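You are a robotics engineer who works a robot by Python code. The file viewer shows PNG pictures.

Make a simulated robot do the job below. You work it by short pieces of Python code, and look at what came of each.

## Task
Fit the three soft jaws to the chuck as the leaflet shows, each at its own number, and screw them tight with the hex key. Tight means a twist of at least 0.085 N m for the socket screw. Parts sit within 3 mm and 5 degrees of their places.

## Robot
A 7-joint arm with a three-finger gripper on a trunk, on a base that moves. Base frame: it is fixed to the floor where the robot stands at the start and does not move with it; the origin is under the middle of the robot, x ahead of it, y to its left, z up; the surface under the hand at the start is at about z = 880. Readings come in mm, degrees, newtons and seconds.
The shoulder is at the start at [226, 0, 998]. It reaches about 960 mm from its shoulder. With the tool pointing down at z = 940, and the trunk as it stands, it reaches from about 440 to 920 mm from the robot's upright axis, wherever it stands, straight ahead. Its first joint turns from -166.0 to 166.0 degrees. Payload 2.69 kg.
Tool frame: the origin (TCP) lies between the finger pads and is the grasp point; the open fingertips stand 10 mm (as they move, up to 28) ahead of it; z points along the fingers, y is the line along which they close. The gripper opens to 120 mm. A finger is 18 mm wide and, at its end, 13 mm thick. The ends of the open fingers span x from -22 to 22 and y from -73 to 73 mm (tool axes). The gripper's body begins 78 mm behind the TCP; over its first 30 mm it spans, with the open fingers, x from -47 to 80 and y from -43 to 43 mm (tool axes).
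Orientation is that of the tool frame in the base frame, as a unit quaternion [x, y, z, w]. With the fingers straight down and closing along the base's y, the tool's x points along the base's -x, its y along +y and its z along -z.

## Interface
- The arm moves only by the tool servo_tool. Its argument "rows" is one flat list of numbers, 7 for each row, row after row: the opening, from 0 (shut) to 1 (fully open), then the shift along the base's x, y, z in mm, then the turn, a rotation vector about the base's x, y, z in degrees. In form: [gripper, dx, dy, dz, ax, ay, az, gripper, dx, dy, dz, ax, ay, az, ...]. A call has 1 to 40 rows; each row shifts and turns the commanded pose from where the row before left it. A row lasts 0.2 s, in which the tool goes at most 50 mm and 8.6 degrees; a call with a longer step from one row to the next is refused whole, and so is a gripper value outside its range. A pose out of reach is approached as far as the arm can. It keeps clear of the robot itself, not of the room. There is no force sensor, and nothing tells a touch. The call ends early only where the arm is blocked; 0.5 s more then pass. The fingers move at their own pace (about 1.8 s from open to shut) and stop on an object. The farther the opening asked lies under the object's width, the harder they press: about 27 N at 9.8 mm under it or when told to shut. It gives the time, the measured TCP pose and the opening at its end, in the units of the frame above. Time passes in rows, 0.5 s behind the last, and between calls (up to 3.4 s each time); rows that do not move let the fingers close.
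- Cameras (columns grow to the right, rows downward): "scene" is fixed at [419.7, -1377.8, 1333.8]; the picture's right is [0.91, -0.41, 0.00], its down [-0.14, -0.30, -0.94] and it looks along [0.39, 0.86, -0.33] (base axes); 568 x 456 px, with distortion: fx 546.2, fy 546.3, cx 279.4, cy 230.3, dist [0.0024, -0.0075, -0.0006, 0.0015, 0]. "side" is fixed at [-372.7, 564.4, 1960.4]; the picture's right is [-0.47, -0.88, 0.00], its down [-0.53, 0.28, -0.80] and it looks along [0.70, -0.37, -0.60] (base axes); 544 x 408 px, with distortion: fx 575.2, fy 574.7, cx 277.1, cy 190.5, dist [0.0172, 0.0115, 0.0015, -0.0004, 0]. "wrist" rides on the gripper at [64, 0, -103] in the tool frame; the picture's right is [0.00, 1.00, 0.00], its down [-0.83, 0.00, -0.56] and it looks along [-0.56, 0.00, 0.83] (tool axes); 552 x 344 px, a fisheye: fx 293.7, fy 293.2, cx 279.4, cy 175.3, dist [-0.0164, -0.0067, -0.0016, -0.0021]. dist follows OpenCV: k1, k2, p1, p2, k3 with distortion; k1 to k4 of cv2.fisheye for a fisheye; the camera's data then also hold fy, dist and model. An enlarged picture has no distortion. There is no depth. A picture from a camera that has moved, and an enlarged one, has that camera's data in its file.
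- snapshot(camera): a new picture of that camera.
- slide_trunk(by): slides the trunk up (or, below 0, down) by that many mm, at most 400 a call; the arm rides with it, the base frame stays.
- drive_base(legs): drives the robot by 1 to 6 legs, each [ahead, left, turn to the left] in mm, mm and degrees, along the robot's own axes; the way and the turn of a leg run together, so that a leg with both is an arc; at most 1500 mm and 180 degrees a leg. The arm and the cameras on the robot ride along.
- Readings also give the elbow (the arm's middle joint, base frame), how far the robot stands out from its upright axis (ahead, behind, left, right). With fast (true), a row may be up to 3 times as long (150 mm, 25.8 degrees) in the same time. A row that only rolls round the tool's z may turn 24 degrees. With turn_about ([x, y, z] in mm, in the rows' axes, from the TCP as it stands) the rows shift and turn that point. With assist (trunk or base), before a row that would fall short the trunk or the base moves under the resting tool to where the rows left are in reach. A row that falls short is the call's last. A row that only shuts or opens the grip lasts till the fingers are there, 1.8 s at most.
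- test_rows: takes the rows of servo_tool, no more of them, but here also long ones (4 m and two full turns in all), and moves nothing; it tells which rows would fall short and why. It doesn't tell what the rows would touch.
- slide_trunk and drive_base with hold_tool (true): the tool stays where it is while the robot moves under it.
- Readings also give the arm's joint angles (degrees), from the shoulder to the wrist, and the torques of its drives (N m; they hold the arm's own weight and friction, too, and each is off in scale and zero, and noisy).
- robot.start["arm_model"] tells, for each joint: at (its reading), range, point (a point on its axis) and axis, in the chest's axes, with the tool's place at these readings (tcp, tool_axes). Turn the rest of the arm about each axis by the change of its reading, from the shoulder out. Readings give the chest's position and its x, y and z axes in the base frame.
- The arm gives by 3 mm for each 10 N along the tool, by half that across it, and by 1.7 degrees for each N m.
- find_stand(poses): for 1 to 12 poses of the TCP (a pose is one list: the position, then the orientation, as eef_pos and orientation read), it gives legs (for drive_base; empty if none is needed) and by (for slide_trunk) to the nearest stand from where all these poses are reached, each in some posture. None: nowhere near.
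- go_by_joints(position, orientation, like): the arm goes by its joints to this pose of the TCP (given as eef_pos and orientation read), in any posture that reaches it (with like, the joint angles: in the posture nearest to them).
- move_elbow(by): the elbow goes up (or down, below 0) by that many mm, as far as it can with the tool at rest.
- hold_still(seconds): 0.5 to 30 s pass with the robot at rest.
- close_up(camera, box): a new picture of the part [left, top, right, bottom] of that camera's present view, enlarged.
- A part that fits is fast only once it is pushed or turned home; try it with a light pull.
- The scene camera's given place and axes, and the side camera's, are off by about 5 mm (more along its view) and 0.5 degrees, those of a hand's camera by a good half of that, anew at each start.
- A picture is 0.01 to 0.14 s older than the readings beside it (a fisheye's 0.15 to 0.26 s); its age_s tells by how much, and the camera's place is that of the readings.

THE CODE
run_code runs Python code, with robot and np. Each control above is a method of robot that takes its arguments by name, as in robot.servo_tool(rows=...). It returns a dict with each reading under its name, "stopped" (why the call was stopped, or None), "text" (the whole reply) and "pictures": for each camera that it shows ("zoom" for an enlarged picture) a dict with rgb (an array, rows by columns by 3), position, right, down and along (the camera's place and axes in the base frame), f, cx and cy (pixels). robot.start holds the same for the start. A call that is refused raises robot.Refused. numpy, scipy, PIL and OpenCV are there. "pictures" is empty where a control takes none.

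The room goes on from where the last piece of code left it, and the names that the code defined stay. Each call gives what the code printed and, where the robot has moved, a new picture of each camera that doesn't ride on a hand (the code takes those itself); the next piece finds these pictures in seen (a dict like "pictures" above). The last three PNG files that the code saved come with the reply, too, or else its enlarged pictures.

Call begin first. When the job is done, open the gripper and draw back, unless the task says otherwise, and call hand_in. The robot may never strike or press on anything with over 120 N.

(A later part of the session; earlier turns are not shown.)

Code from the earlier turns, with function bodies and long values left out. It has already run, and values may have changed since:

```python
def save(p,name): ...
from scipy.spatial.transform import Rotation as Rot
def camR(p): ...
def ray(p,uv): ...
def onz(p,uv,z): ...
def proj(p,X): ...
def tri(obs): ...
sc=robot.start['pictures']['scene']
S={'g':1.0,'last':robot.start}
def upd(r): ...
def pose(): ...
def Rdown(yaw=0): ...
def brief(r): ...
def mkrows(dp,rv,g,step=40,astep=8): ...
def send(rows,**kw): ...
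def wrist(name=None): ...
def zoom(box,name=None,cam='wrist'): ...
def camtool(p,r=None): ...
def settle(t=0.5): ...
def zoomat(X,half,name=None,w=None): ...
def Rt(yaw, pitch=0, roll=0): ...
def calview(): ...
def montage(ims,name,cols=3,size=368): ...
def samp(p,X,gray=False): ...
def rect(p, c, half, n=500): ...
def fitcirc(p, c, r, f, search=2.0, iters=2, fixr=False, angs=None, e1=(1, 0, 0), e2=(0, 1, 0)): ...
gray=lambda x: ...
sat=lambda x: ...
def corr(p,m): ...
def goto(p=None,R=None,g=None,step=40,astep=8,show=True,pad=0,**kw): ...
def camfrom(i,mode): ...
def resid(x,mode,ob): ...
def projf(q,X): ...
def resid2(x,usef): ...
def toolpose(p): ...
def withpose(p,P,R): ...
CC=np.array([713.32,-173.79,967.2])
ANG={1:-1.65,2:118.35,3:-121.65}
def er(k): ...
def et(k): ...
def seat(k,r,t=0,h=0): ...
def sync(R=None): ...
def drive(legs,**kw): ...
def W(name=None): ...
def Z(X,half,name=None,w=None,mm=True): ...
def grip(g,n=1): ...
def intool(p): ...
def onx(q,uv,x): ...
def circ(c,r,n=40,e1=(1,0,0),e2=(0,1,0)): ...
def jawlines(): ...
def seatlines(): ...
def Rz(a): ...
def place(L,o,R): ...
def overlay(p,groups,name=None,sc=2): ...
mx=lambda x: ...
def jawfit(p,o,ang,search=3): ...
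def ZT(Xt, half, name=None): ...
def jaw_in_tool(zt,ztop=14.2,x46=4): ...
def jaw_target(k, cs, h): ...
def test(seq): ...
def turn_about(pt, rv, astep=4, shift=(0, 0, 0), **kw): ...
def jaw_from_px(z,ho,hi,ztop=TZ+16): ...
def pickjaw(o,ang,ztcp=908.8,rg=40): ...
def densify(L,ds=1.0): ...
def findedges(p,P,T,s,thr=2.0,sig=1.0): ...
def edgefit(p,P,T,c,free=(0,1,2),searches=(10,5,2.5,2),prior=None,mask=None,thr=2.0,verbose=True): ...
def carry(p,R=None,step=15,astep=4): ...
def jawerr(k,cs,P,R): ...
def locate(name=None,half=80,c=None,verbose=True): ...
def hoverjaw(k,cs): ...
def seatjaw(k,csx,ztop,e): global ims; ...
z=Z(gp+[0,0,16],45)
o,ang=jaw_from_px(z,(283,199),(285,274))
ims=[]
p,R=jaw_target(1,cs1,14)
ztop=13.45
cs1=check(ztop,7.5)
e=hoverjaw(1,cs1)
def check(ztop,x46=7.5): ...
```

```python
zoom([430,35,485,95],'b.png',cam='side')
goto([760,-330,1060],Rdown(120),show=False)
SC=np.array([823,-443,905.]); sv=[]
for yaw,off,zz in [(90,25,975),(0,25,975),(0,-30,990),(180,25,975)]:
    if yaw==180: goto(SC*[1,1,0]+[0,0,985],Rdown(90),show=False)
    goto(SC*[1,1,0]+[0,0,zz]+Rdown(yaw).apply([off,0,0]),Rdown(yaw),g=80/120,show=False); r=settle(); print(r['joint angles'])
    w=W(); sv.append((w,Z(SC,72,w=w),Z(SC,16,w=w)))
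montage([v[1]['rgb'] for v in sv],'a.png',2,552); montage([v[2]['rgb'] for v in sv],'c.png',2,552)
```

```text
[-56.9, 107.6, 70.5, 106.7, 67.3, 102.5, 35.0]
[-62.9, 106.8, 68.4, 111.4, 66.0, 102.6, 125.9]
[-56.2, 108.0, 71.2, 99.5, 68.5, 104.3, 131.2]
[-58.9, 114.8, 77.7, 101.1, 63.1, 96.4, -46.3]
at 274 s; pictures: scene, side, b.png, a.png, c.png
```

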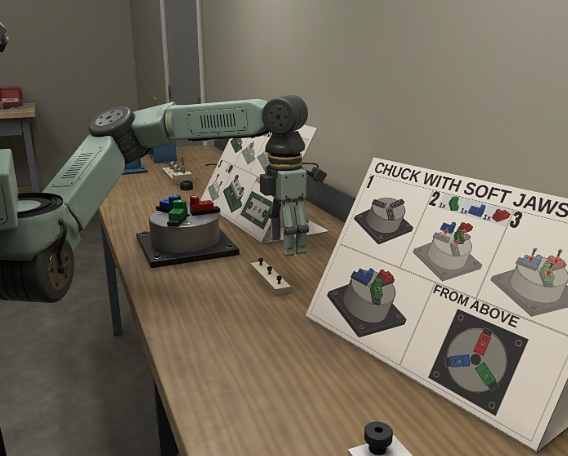

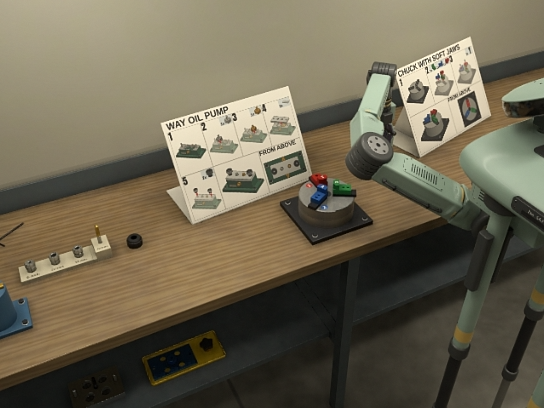

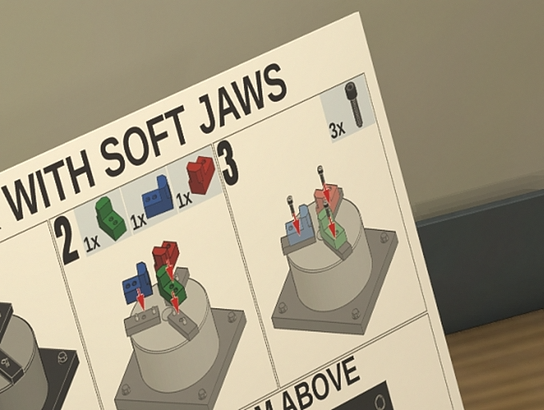

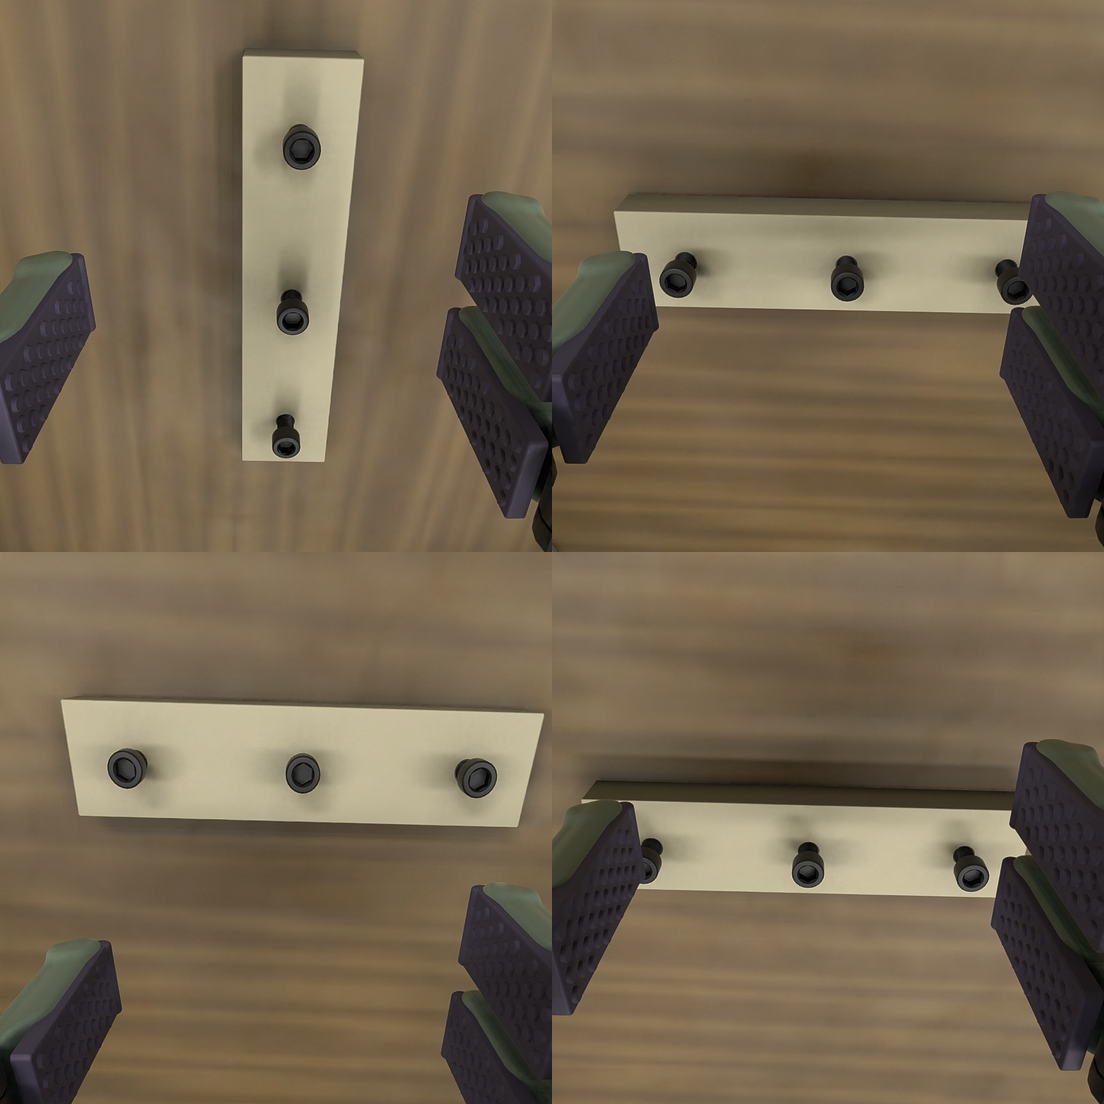

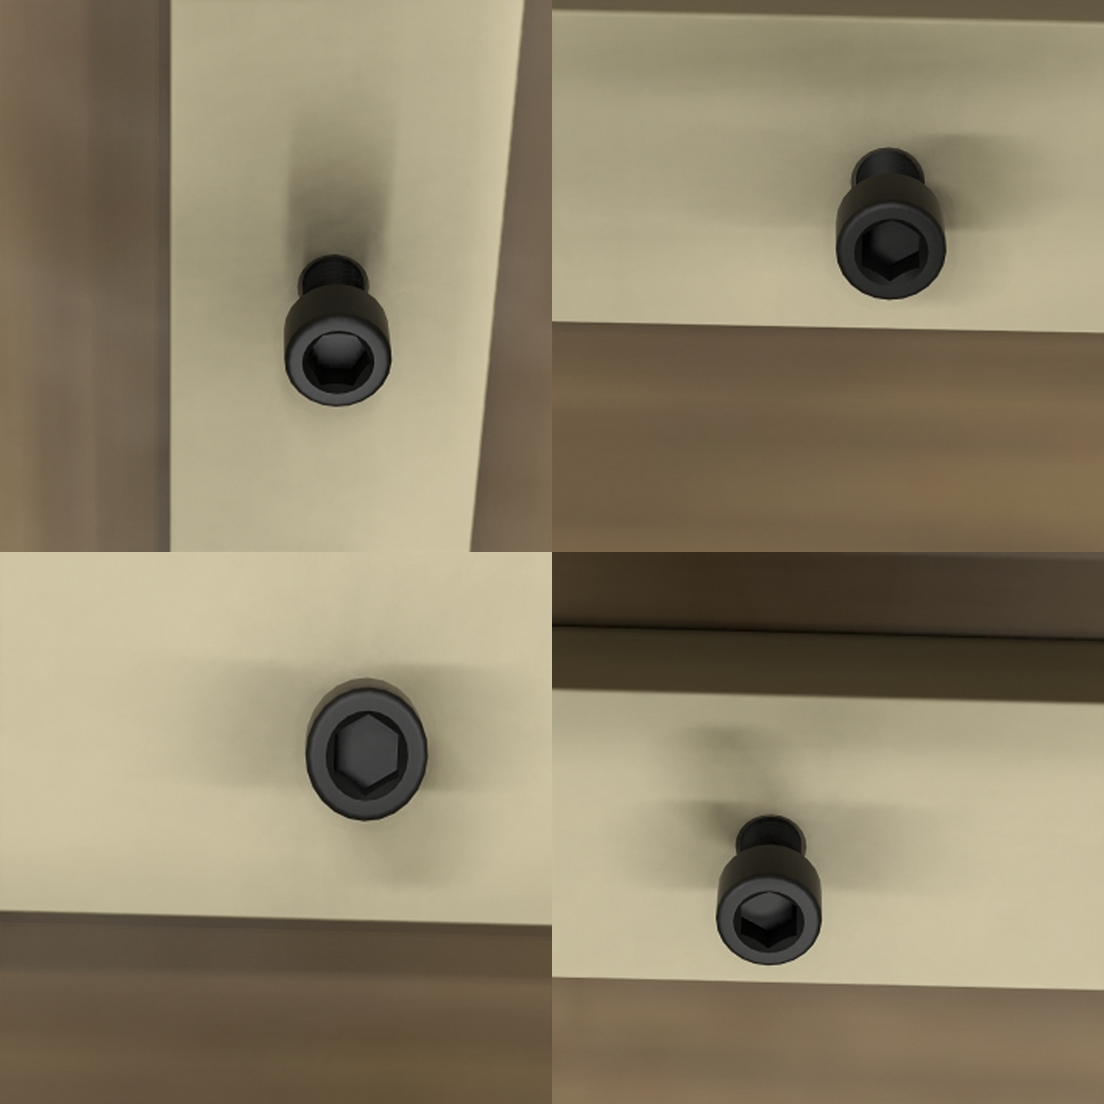

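```python
H,e=tri([(sv[0][2],(338,362)),(sv[1][2],(339,251)),(sv[2][2],(367,203)),(sv[3][2],(217,369))]); print(H,e)
for v in sv:
    print(fitcirc(v[2],H,3.3,gray,1.5,3), fitcirc(v[2],H-[0,0,0.4],5,gray,1.5,3))
print('rack corner',tri([(sv[0][1],(243,57)),(sv[1][1],(62,212)),(sv[2][1],(62,148))]), tri([(sv[0][1],(325,462)),(sv[2][1],(544,162))]), tri([(sv[0][1],(243,461)),(sv[2][1],(518,275)),(sv[3][1],(30,248))]),tri([(sv[0][1],(364,59)),(sv[2][1],(62,148)),(sv[1][1],(62,212))]))
H1,e=tri([(sv[0][1],(302,150)),(sv[1][1],(125,283)),(sv[2][1],(125,217)),(sv[3][1],(421,324))]); print(H1,e)
H3,e=tri([(sv[0][1],(286,446)),(sv[1][1],(464,289)),(sv[2][1],(478,227))]); print(H3,e)
montage([rect(v[2],H,8,400) for v in sv],'a.png',4,300)
zoom([255,250,290,285],'b.png',cam='scene');
```

```text
[ 816.82 -437.01  910.62] [0.61, 0.56, 1.44, 0.62]
(array([ 817.41, -437.27,  910.62]), np.float64(3.2726998770401754), 1.0) (array([ 817.42, -437.3 ,  910.22]), np.float64(4.896925617364997), 0.6222222222222222)
(array([ 817.47, -437.34,  910.62]), np.float64(3.2695769949807465), 0.8555555555555555) (array([ 817.44, -437.35,  910.22]), np.float64(4.880110219095789), 0.6222222222222223)
(array([ 816.58, -436.51,  910.62]), np.float64(4.041981327400969), 0.5111111111111111) (array([ 815.87, -435.97,  910.22]), np.float64(4.899426656496224), 0.9)
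(array([ 816.69, -437.56,  910.62]), np.float64(3.2648112287402142), 1.0) (array([ 816.72, -437.57,  910.22]), np.float64(4.884902603172443), 0.6222222222222222)
rack corner (array([ 812.47, -509.29,  878.31]), [19.68, 6.92, 13.24]) (array([ 802.74, -364.76,  892.5 ]), [0.21, 0.21]) (array([ 834.04, -367.73,  895.23]), [0.59, 1.23, 1.18]) (array([ 799.42, -505.79,  894.82]), [0.5, 1.38, 0.98])
[ 815.53 -486.79  909.7 ] [0.48, 0.77, 1.46, 0.55]
[ 818.31 -387.09  909.44] [0.5, 0.87, 1.31]
at 274 s; pictures: a.png, b.png
```

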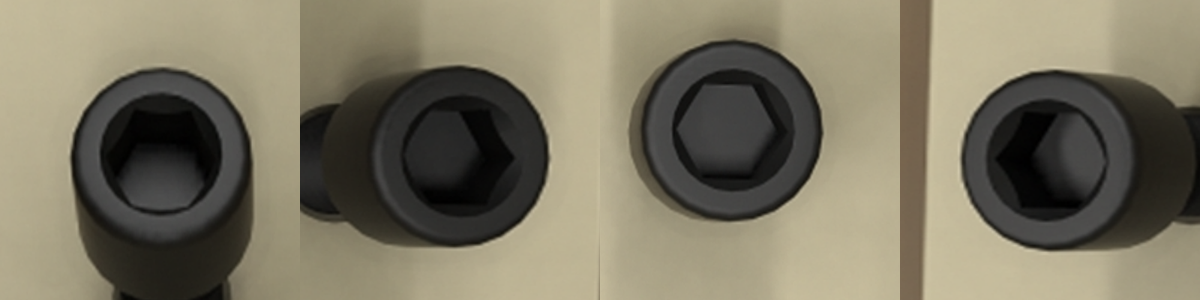

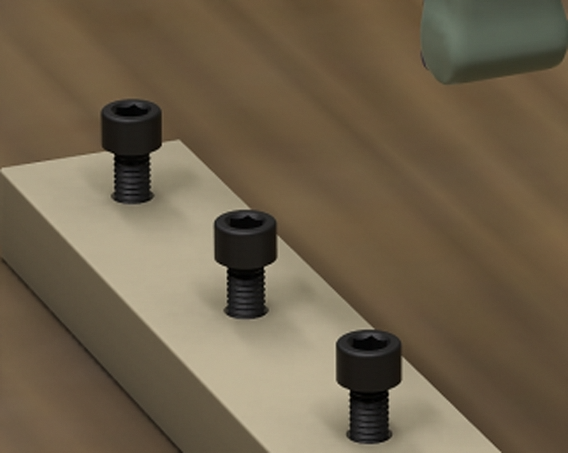

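```python
goto([830,-420,1050],Rdown(90),show=False)
tp=CC+[-55,1.5,0]
goto([700,-300,1050],Rdown(45),g=7/120,show=False)
drive([[-80,80,0]])
goto([tp[0],tp[1],1050],Rdown(0),show=False); goto([tp[0],tp[1],992],step=10,show=False); r=settle(); brief(r)
P,R,zc=locate('a.png'); print(P,S['cp'])
```

```text
base [78.5, -384.0, 0.0] tcp [ 618.2  -216.62 1048.87] chest [203.2, -382.9, 997.4]
t 284.6 pos [ 659.3 -173.9  991.5] eul [ 0.    0.11 -0.11] gap 6.6 stop None 
   q [-88.7, 106.3, 65.7, 109.3, 65.5, 106.3, 152.1] tau [0.03, 14.08, -9.36, -4.61, -0.01, -0.06, -0.06]
  edgefit [ 1.26 -0.17  0.32 -0.05 -0.04 -0.09] inliers 417 of 479 rms 0.23
[ 659.45 -173.47  992.37] [ 658.32 -172.29  992.  ]
at 285 s; pictures: scene, side, a.png
```

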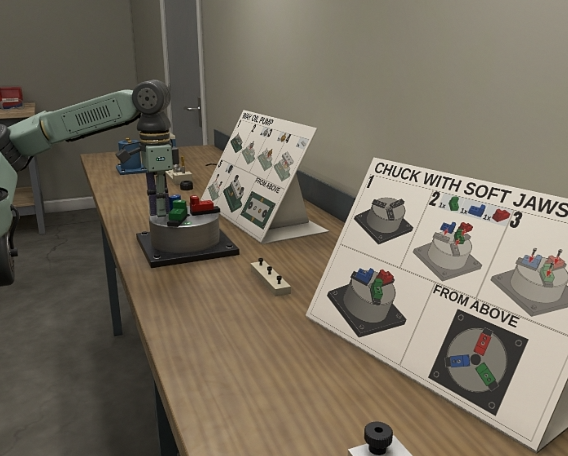

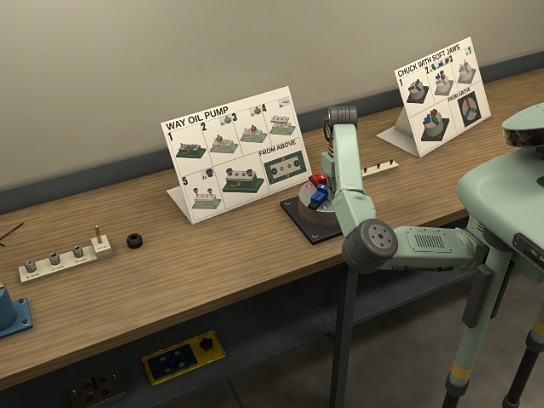

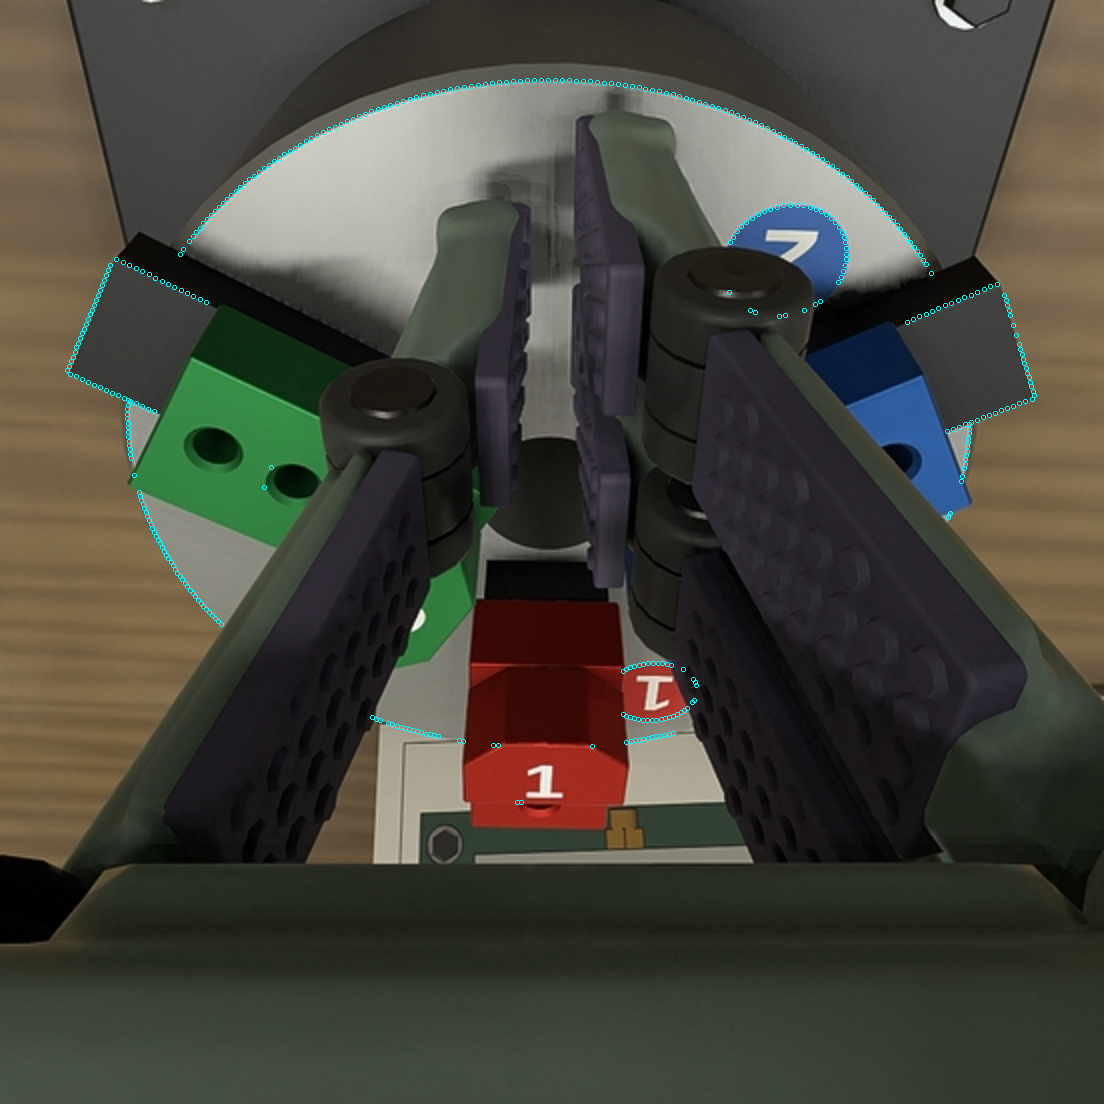

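```python
goto(S['cp']+[-5,0,-5],step=3,show=False); settle()
for i in range(8):
    P,R,zc=locate(verbose=False); print('cmd',S['cp'][2]-957.2,'vis',round(P[2]-957.2,2),P[:2],S['last']['joint torques'],S['last']['finger_gap'])
    if i==0: d0=P[2]-S['cp'][2]
    if P[2]-S['cp'][2]-d0>1.8: break
    goto(S['cp']+[0,0,-1],show=False); settle()
goto(S['cp']+[0,0,65],step=15,show=False);
```

```text
cmd 29.799999999999955 vis 29.9 [ 654.43 -173.  ] [-0.07, 14.76, -9.48, -4.12, 0.05, -0.08, -0.05] 6.6
cmd 28.799999999999955 vis 28.95 [ 654.42 -172.98] [-0.27, 14.1, -9.5, -4.33, 0.02, -0.09, -0.01] 6.6
cmd 27.799999999999955 vis 28.18 [ 654.4  -173.02] [-0.23, 14.04, -9.15, -4.06, 0.03, -0.08, -0.04] 6.6
cmd 26.799999999999955 vis 28.08 [ 654.38 -173.  ] [-0.32, 14.04, -8.57, -4.0, -0.07, -0.05, -0.04] 6.6
cmd 25.799999999999955 vis 28.05 [ 654.36 -173.01] [-0.18, 13.32, -7.77, -3.4, -0.11, -0.04, -0.03] 6.6
at 291 s; pictures: scene, side, 514_zoom.png, 518_zoom.png, 522_zoom.png
```

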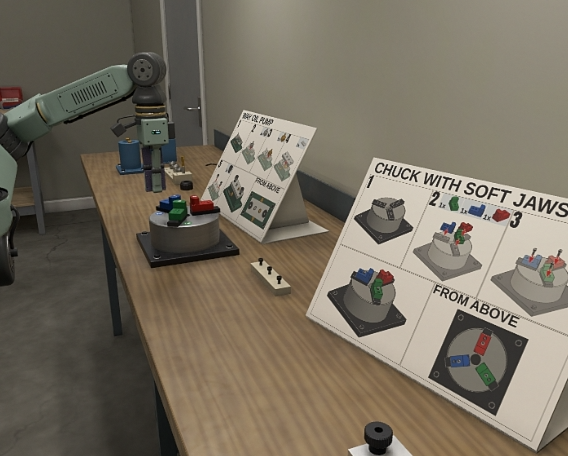

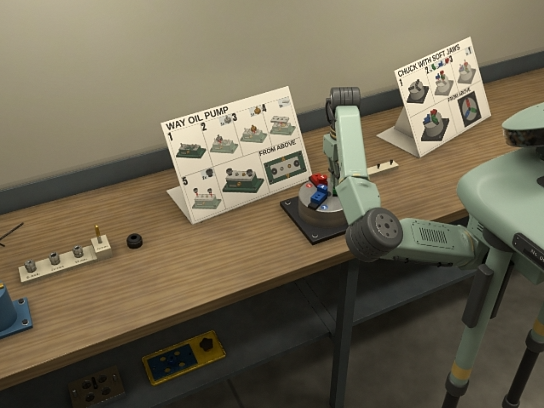

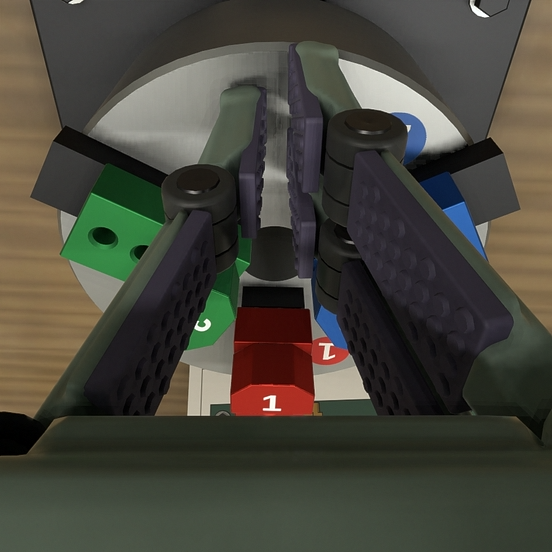

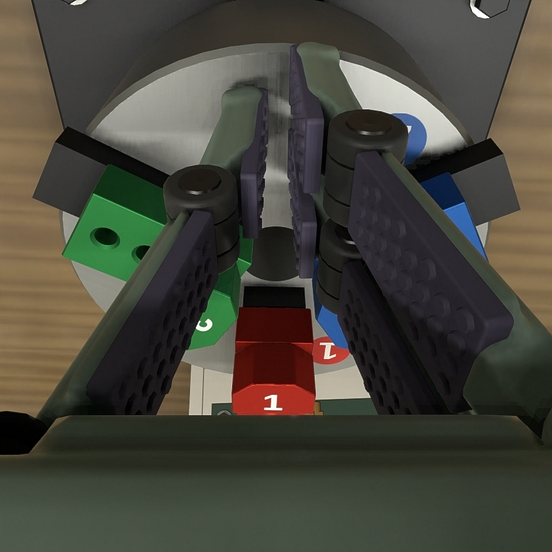

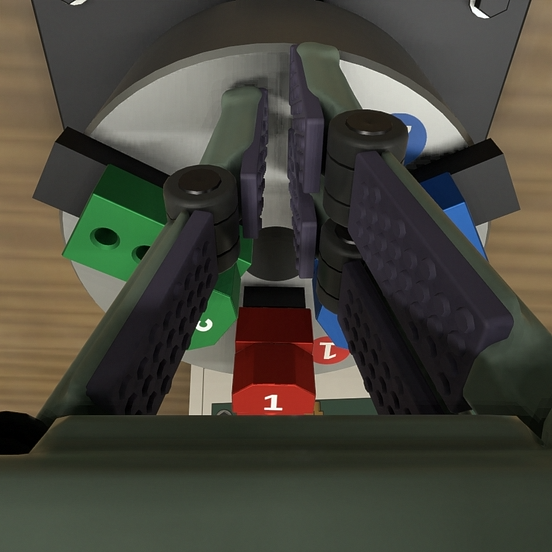

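```python
HT=909.4
SCR=[np.array([818.3,-387.1,HT]),np.array([816.9,-437.0,HT]),np.array([815.5,-486.9,HT])]
def headfit(p,c,search=2.5,up=1,verbose=True):
    # socket chamfer ring (dark inside) and the head's outline on the far side
    c=np.array(c,float)
    d=c-p['position']; a0=np.degrees(np.arctan2(d[1],d[0]))
    c1,r1,q1=fitcirc(p,c+[0,0,-0.4*up],4.95,gray,search,3,fixr=True,angs=a0+np.arange(-95,96,3))
    c2,r2,q2=fitcirc(p,[c1[0],c1[1],c[2]],3.3,gray,0.7,2)
    if verbose: print('  head',c1,round(q1,2),'socket',c2,round(r2,3),round(q2,2))
    return c2 if q2>0.6 and np.linalg.norm(c2[:2]-c1[:2])<0.4 else np.r_[c1[:2],c[2]]
def hoverscrew(X,yaw=90):
    goto([X[0],X[1],1000],Rdown(yaw),g=26/120,show=False); goto([X[0],X[1],942],step=15,show=False); settle()
    for i in range(2):
        z=Z(X,16); c=headfit(z,X); P,R=toolpose(wrist()); e=c-P; print('  rel',e)
        if i==0: goto(S['cp']+[e[0],e[1],0]+[0,0,-3],show=False); settle()
    overlay(z,[([circ(c,3.3),circ(c-[0,0,0.4],4.95),circ(c-[0,0,7],4.95)],'yellow')],'a.png',1)
    return e
goto([700,-330,1050],Rdown(60),show=False)
e=hoverscrew(SCR[0]); brief(S['last'])
```

```text
head [ 818.29 -386.82  909.  ] 1.0 socket [ 818.29 -386.81  909.4 ] 3.319 1.0
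  rel [ -2.38   3.18 -33.14]
  head [ 817.63 -387.1   909.  ] 1.0 socket [ 817.62 -387.02  909.4 ] 3.282 1.0
  rel [ -0.37  -0.5  -28.87]
t 297.4 pos [ 818.2 -386.   939.2] eul [89.84  0.16 -0.16] gap 26.3 stop None 
   q [-49.8, 112.3, 84.5, 93.5, 67.3, 93.7, 44.6] tau [-0.31, 16.86, -10.11, -4.35, -0.03, -0.08, -0.07]
at 297 s; pictures: scene, side, a.png
```

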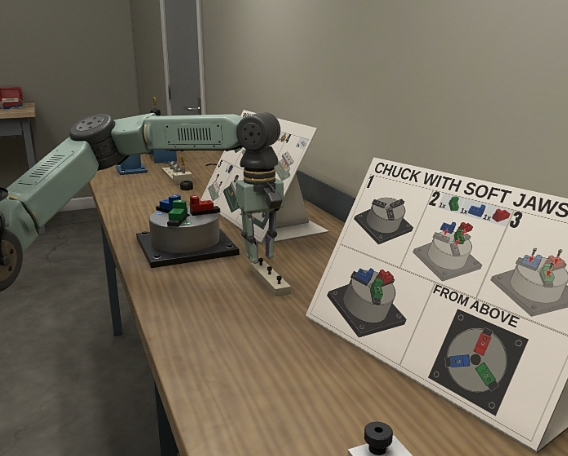

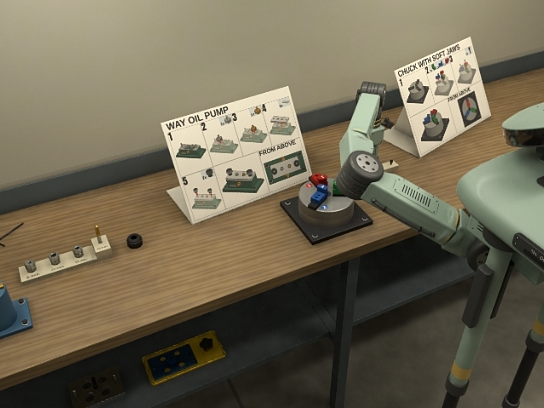

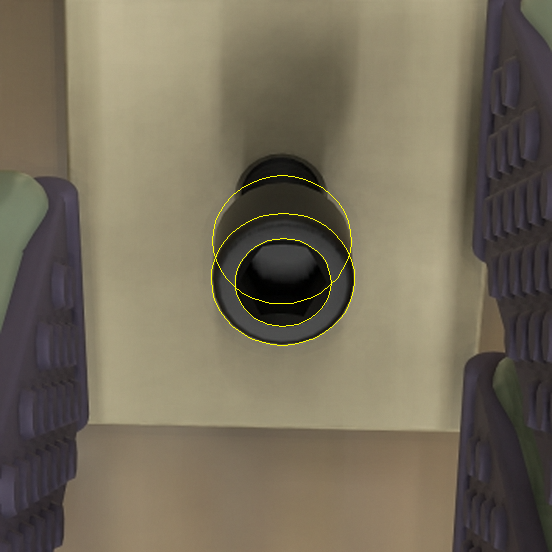

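```python
goto(S['cp']+[0.6,-0.5,-9],step=3,show=False); settle(); ims=[]
ims.append(ZT([0,0,24],18)[0]['rgb'])
grip(14/120); r=grip(2/120); brief(r); ims.append(ZT([0,0,24],18)[0]['rgb'])
goto(S['cp']+[0,0,6],step=1.5,show=False); r=settle(); brief(r); ims.append(ZT([0,0,24],18)[0]['rgb'])
montage(ims,'a.png',3,500); zoom([240,240,285,285],'b.png',cam='scene');
```

```text
t 301.6 pos [ 818.  -385.5  930. ] eul [89.84  0.16 -0.16] gap 6.9 stop None 
   q [-49.9, 111.7, 85.1, 94.1, 67.9, 93.0, 44.3] tau [-0.46, 16.79, -10.16, -4.41, -0.03, -0.1, -0.03]
t 303.2 pos [ 818.3 -385.1  935.7] eul [89.84  0.16 -0.16] gap 6.9 stop None 
   q [-49.8, 112.0, 84.7, 93.7, 67.5, 93.5, 44.5] tau [-0.59, 16.93, -9.97, -4.09, 0.02, -0.09, -0.03]
at 303 s; pictures: scene, side, a.png, b.png
```

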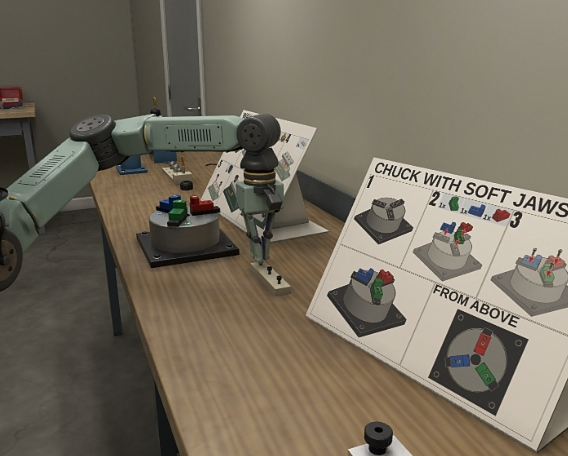

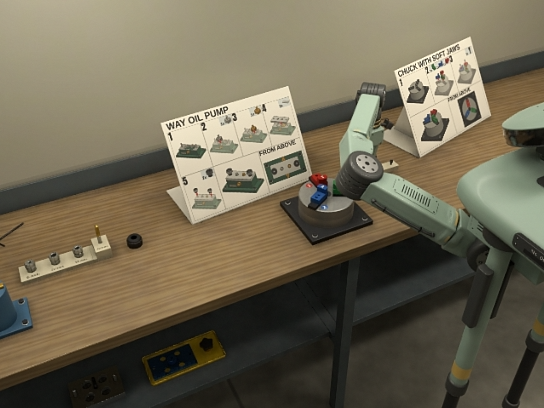

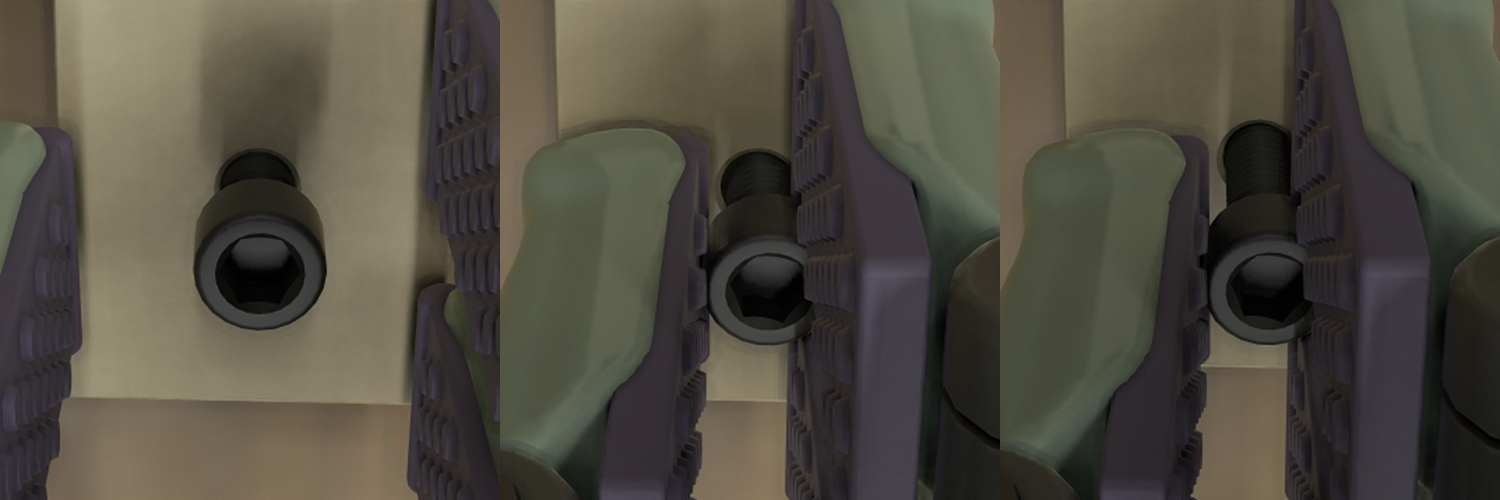

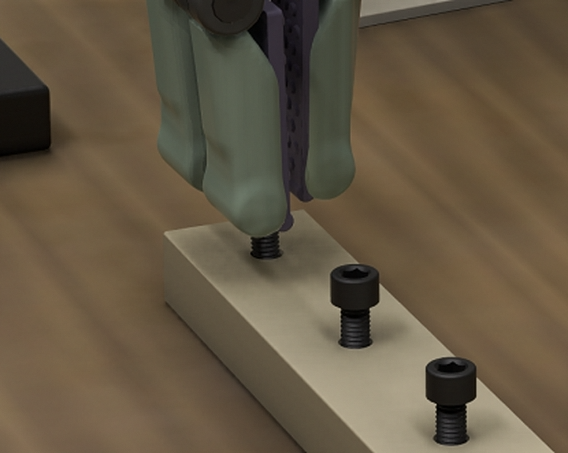

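```python
goto(S['cp']+[0,0,22],step=3,show=False); r=settle(); brief(r)
zt=ZT([0,0,30],16,'a.png')[0]
P,R=toolpose(wrist()); u=proj(sc,P+[0,0,-38]); zs=zoom([u[0]-15,u[1]-12,u[0]+15,u[1]+12],'b.png',cam='scene')
print(zs['f'],np.linalg.norm(P-sc['position']))
```

```text
t 305.6 pos [ 817.2 -385.3  957.8] eul [89.84  0.16 -0.16] gap 6.9 stop None 
   q [-49.6, 113.5, 83.2, 91.8, 66.1, 95.5, 45.3] tau [-0.01, 16.38, -10.04, -4.45, -0.04, -0.13, -0.03]
8552.6 1133.4129001387503
at 306 s; pictures: scene, side, a.png, b.png
```

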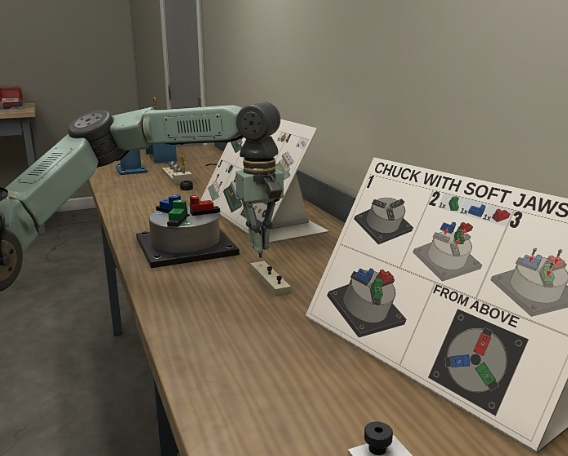

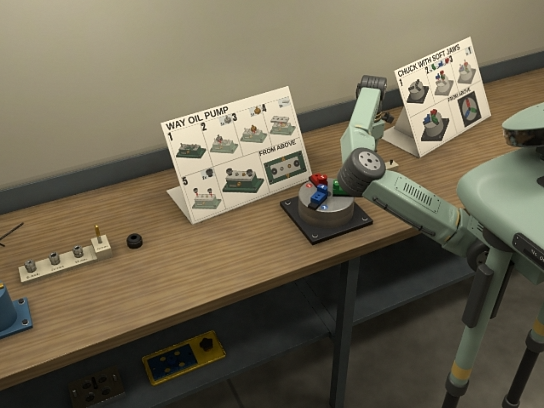

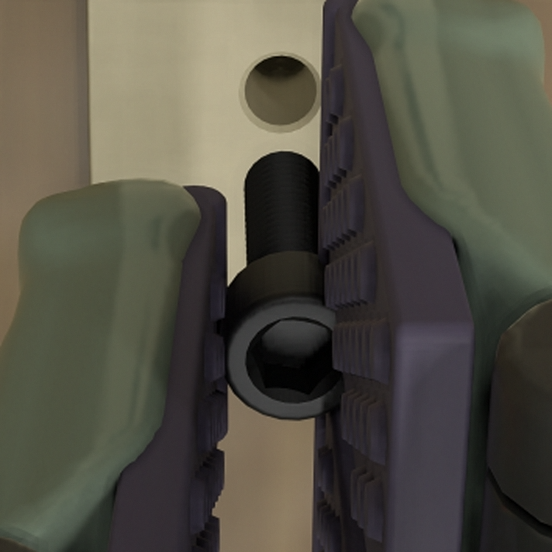

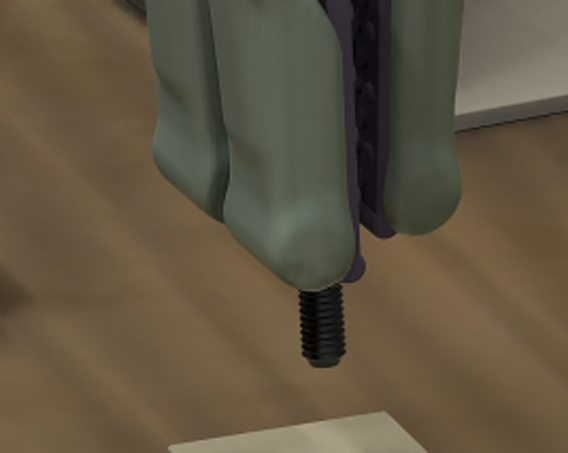

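```python
for zh in (19,20,21,22):
    c=onz(zt,(289,361),zh); c1,r1,q1=fitcirc(zt,c,3.3,gray,0.8,2,angs=np.arange(130,400,3)); print(zh,c1,r1,q1)
c=c1=fitcirc(zt,onz(zt,(289,361),20.5),3.3,gray,0.8,2,angs=np.arange(130,400,3))[0]
print('tip',onx(zt,(283,152),c[0]+3),'headbottom',onx(zt,(287,249),c[0]+4.95))
for zz in (44,46,48): print(zz,fitcirc(zt,onz(zt,(283,186),zz),2.95,gray,1,2,angs=np.arange(-100,50,3)))
# scene view: tip relative to fingers
Pw=P+R.apply([c[0],c[1],0])
print(proj(zs,[P+R.apply([c[0],c[1],zz]) for zz in (28,40,45,50)]), proj(zs,[P+R.apply([22,3.5,27]),P+R.apply([9,-3.5,27])]))
```

```text
19 [-0.38  1.25 19.  ] 3.178030459758087 0.9555555555555556
20 [-0.9   1.28 20.  ] 3.203374313978064 0.9555555555555556
21 [-1.42  1.29 21.  ] 3.2319222124303737 0.9555555555555556
22 [-1.93  1.31 22.  ] 3.253401916634367 0.9555555555555556
tip [ 1.84  0.89 49.19] headbottom [ 3.79  0.87 27.05]
44 (array([ 1.05,  0.85, 44.  ]), np.float64(2.9620478866241613), 1.0)
46 (array([ 0.21,  0.88, 46.  ]), np.float64(3.0019625519998274), 1.0)
48 (array([-0.63,  0.91, 48.  ]), np.float64(3.0438952308374163), 1.0)
[[275.63 149.95]
 [276.68 233.77]
 [277.12 268.53]
 [277.55 303.19]] [[326.44 202.13]
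 [337.8  162.36]]
at 306 s; pictures: none, as the robot has not moved
```

```python
carry([800,-370,975],Rdown(-21),step=10,astep=6); r=settle(); brief(r)
P,R=toolpose(wrist()); u=proj(sc,P+[0,0,-30]); zs=zoom([u[0]-17,u[1]-14,u[0]+17,u[1]+14],'b.png',cam='scene')
print(proj(zs,[P+R.apply([0,0.9,zz]) for zz in (28,40,45,50)]), proj(zs,[P+R.apply([xx,yy,27]) for xx,yy in ((22,3.5),(-22,3.5),(9,-3.5),(-9,-3.5))]))
```

```text
t 310.3 pos [ 800.9 -370.4  974.8] eul [-21.32   0.    -0.  ] gap 6.9 stop None 
   q [-51.3, 106.8, 73.7, 94.1, 71.6, 104.4, 153.7] tau [-0.15, 16.85, -10.13, -3.5, 0.02, -0.11, -0.06]
[[284.28 210.44]
 [286.02 294.62]
 [286.74 329.52]
 [287.45 364.32]] [[119.44 199.88]
 [448.52 193.81]
 [216.39 215.81]
 [351.79 213.3 ]]
at 310 s; pictures: scene, side, b.png
```

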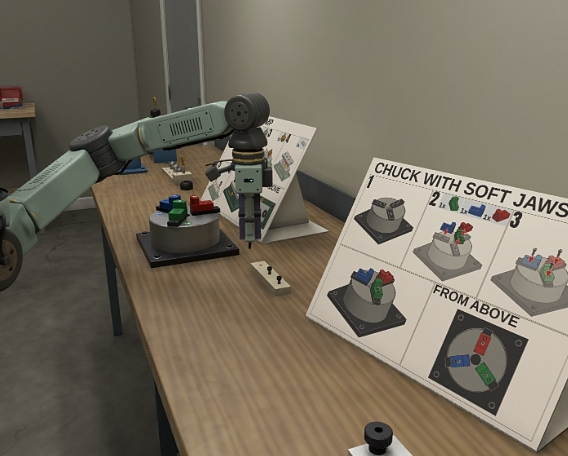

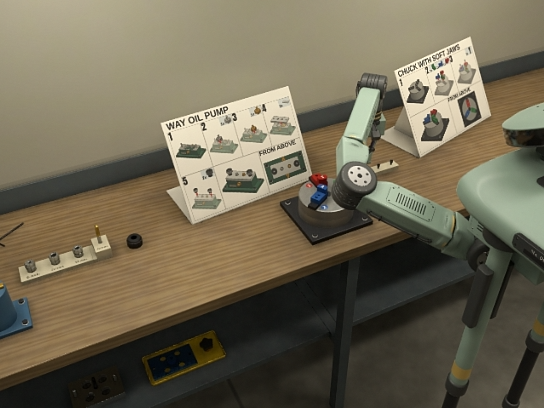

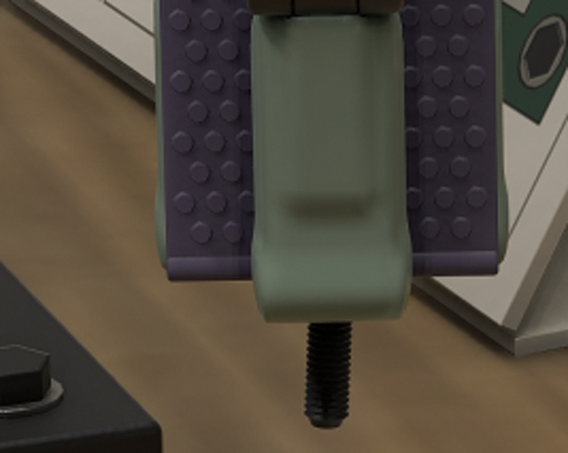

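```python
tipT=np.array([0.1,0.9,47.3]); headT=np.array([-1.16,1.28,20.5])
def align(axT,yaw):
    # tool rotation with the tool-frame axis axT pointing straight down
    a=np.array(axT,float)/np.linalg.norm(axT); v=np.cross(a,[0,0,1]); 
    return Rdown(yaw)*Rot.from_rotvec(v/max(np.linalg.norm(v),1e-9)*np.arcsin(np.linalg.norm(v)))
JH={1:seat(1,46.3,-0.05,16),2:seat(2,45.65,0.15,16),3:seat(3,45.9,0.33,16)}
def hoverhole(k,tipT,headT,yaw=None):
    R=align(tipT-headT,ANG[k]-180 if yaw is None else yaw)
    p=JH[k]-R.apply(tipT)
    carry([p[0],p[1],1065],R); carry(p+[0,0,7],step=8); settle()
    for h in (4,2):
        P,Rr,zc=locate(c=seat(k,40),verbose=False); e=P+Rr.apply(tipT)-JH[k]; print('tip off',e)
        goto(S['cp']-e+[0,0,h],step=2,show=False); settle()
    P,Rr,zc=locate(c=seat(k,40),verbose=False); e=P+Rr.apply(tipT)-JH[k]; print('tip off',e)
    zt,zw,zr=ZT([0,0,35],18); zz=withpose(zr,P,Rr)
    overlay(zz,[([circ(JH[k],4.35)],'yellow'),([circ(P+Rr.apply(tipT-[0,0,1]),3),circ(P+Rr.apply(headT),3.3)],'cyan')],'a.png',1)
    return e
carry([790,-340,1065],Rdown(30))
e=hoverhole(3,tipT,headT); brief(S['last'])
u=proj(sc,JH[3]+[0,0,8]); zoom([u[0]-20,u[1]-16,u[0]+24,u[1]+20],'b.png',cam='scene');
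```

```text
tip off [ 0.15 -0.71  6.87]
tip off [0.58 0.11 4.41]
tip off [-0.29  0.42  1.9 ]
t 320.1 pos [ 690.1 -214.  1031.7] eul [58.17 -0.81  2.55] gap 6.9 stop None 
   q [-80.9, 112.0, 64.5, 104.8, 63.6, 107.6, 89.3] tau [-0.19, 14.07, -9.11, -4.89, 0.12, -0.03, -0.07]
at 320 s; pictures: scene, side, a.png, b.png
```

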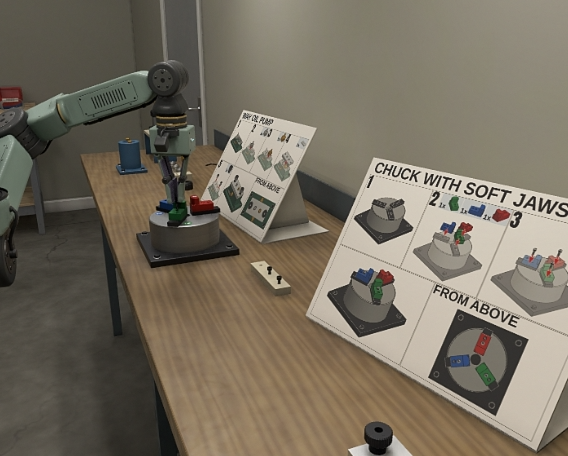

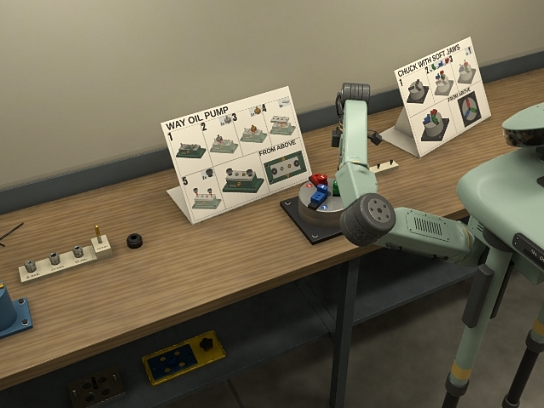

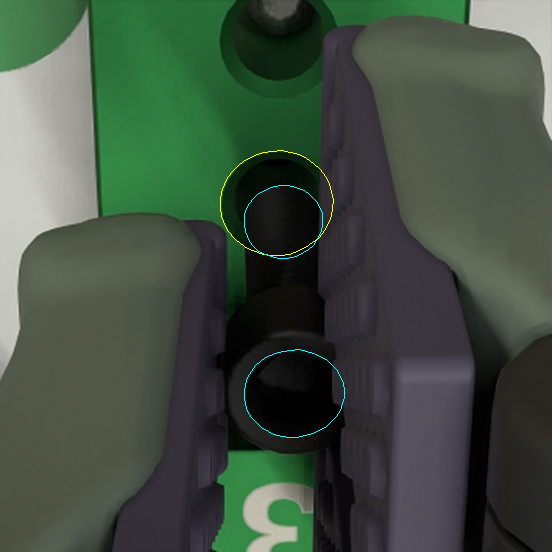

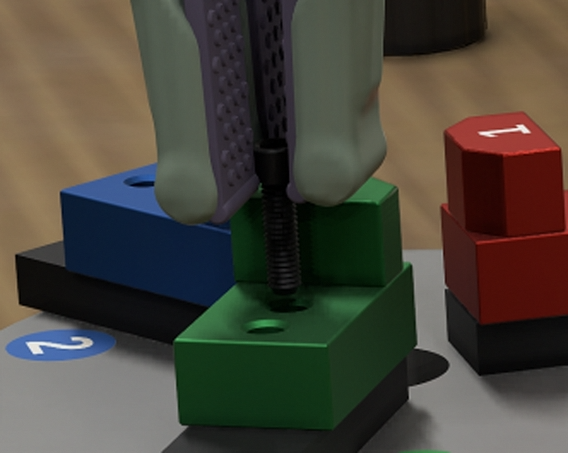

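```python
goto(S['cp']+[-e[0]*0.5,-e[1]*0.5,-e[2]-3.6],step=1.2,show=False); r=settle(); brief(r)
P,Rr,zc=locate(c=seat(3,40),verbose=False); e=P+Rr.apply(tipT)-JH[3]; print('tip off',e)
ims=[ZT([0,0,35],18)[0]['rgb']]
u=proj(sc,JH[3]+[0,0,8]); ims.append(zoom([u[0]-20,u[1]-16,u[0]+24,u[1]+20],cam='scene')['rgb'])
montage(ims,'a.png',2,552)
```

```text
t 322.0 pos [ 689.9 -214.  1026.5] eul [58.17 -0.81  2.55] gap 6.9 stop None 
   q [-81.1, 111.6, 64.8, 105.6, 64.0, 107.2, 89.0] tau [-0.31, 14.22, -9.16, -4.74, 0.11, -0.07, -0.04]
tip off [-0.44  0.2  -3.88]
at 322 s; pictures: scene, side, a.png
```

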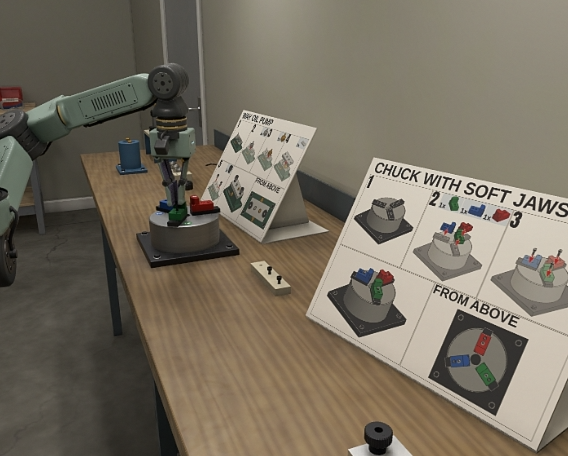

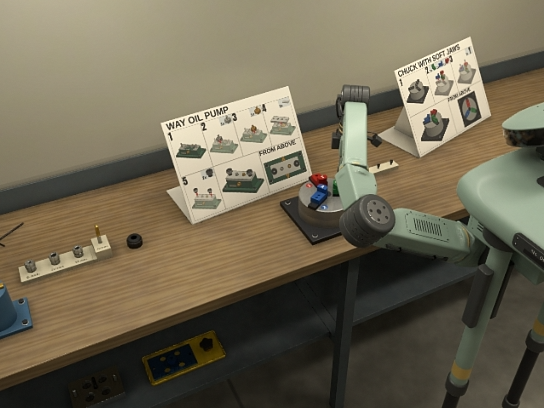

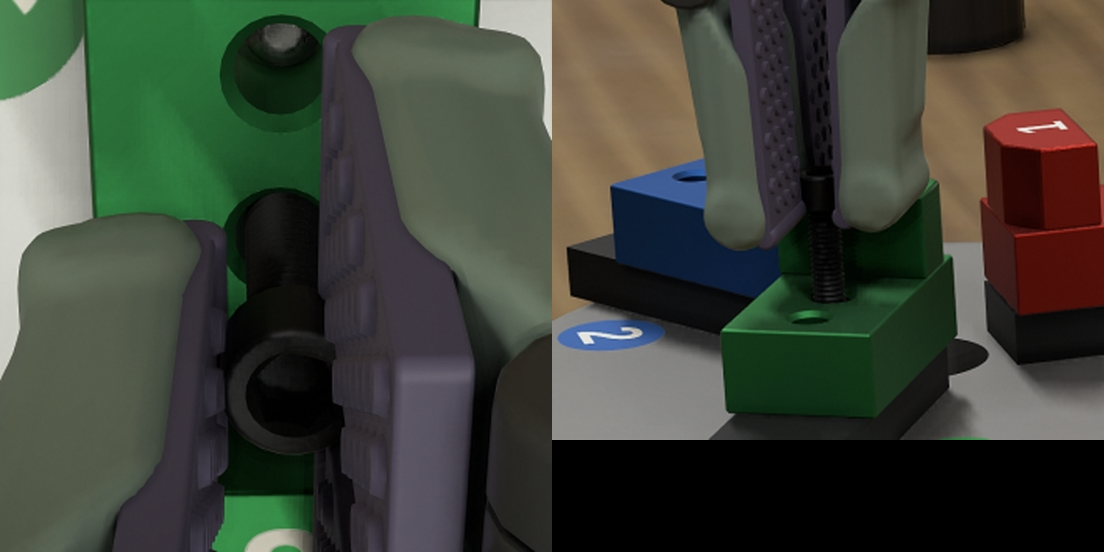

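```python
grip(14/120); settle(1)
ims=[ZT([0,0,35],18)[0]['rgb']]
goto(S['cp']+[0,0,8],step=4,show=False); grip(30/120)
P,Rr,zc=locate(c=seat(3,40),verbose=False)
zt,zw,zr=ZT([0,0,42],16); zz=withpose(zr,P,Rr); ims.append(zz['rgb'])
ims.append(zoom([u[0]-20,u[1]-16,u[0]+24,u[1]+20],cam='scene')['rgb'])
montage(ims,'a.png',3,500)
```

```text
at 326 s; pictures: scene, side, a.png
```

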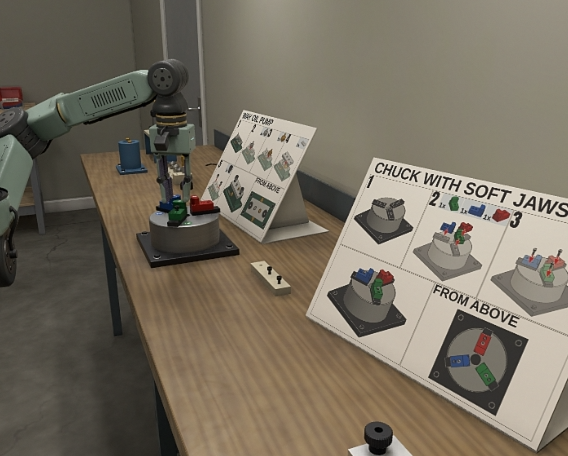

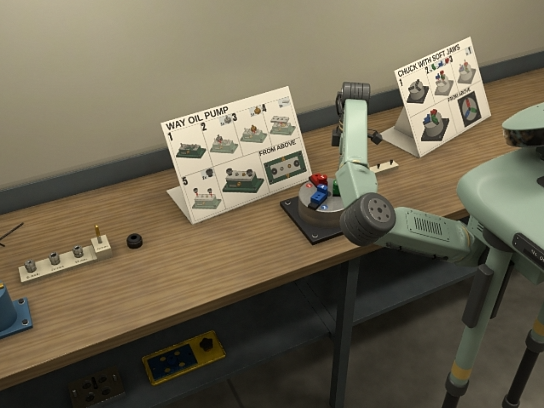

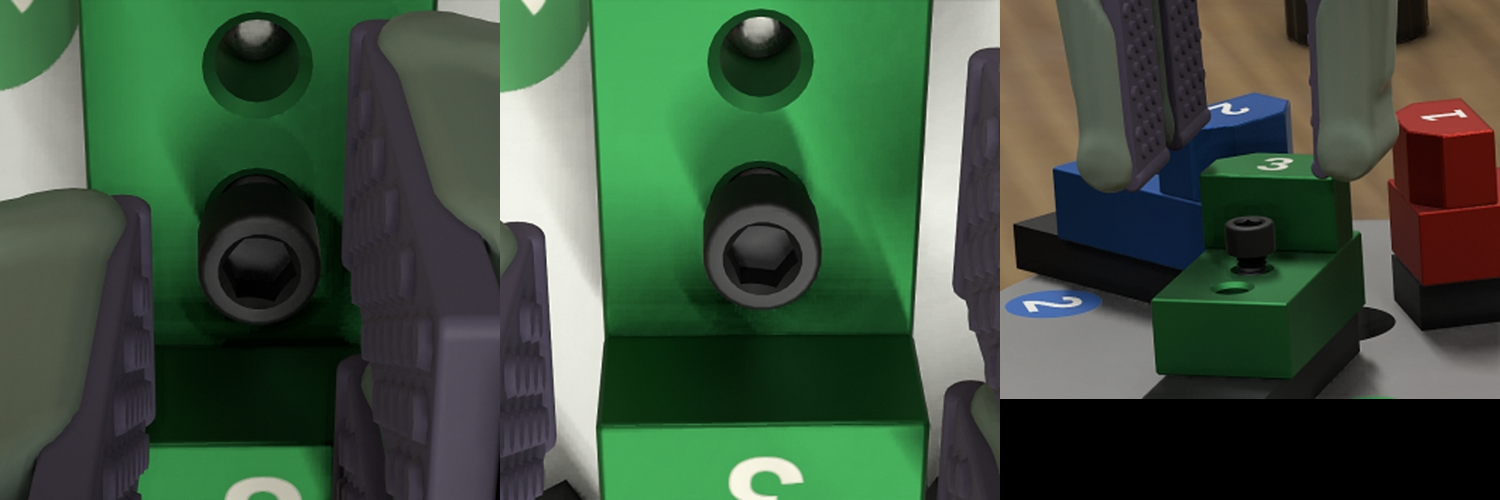

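```python
def pickscrew(X):
    goto(S['cp']*[1,1,0]+[0,0,1055],show=False); goto([760,-330,1055],Rdown(90),show=False)
    e=hoverscrew(X)
    goto(S['cp']+[e[0]+1.3,e[1]-1.15,0.5*(e[2]-29.5)+21.7],step=3,show=False); settle(); ims=[]
    ims.append(ZT([0,0,24],18)[0]['rgb'])
    grip(14/120); r=grip(2/120); print('gap',r['finger_gap']); ims.append(ZT([0,0,24],18)[0]['rgb'])
    goto(S['cp']+[0,0,6],step=1.5,show=False); goto(S['cp']+[0,0,22],step=3,show=False); r=settle(); print('gap',r['finger_gap'])
    zt=ZT([0,0,30],16)[0]; ims.append(zt['rgb']); montage(ims,'a.png',3,552)
    return zt
def screw_in_hand(zt):
    best=None
    c0=np.array([-1.16,1.28,21.5])
    c,r_,q=fitcirc(zt,c0,3.22,gray,1.2,3,angs=np.arange(130,400,3))
    v=ray(zt,proj(zt,c))[0]; head=zt['position']+v*(-1.16-zt['position'][0])/v[0]
    t,r2,q2=fitcirc(zt,[-1.0,1.1,head[2]+25.8],3.0,gray,2,3,fixr=True,angs=np.arange(-100,50,3))
    tip=t+(t-head)/25.8; print('head',head,round(r_,2),q,'tip',tip,q2)
    return tip,head
zt=pickscrew(SCR[1]); tipT,headT=screw_in_hand(zt)
```

```text
head [ 816.19 -436.15  909.  ] 1.0 socket [ 816.18 -436.1   909.4 ] 3.303 1.0
  rel [ -1.77   1.86 -32.76]
  head [ 815.63 -435.92  909.  ] 1.0 socket [ 815.63 -435.83  909.4 ] 3.276 1.0
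  rel [  0.36  -0.6  -28.62]
gap 7.3
gap 7.3
head [-1.16  1.2  22.05] 3.27 1.0 tip [-0.92  0.92 48.85] 1.0
at 340 s; pictures: scene, side, a.png
```

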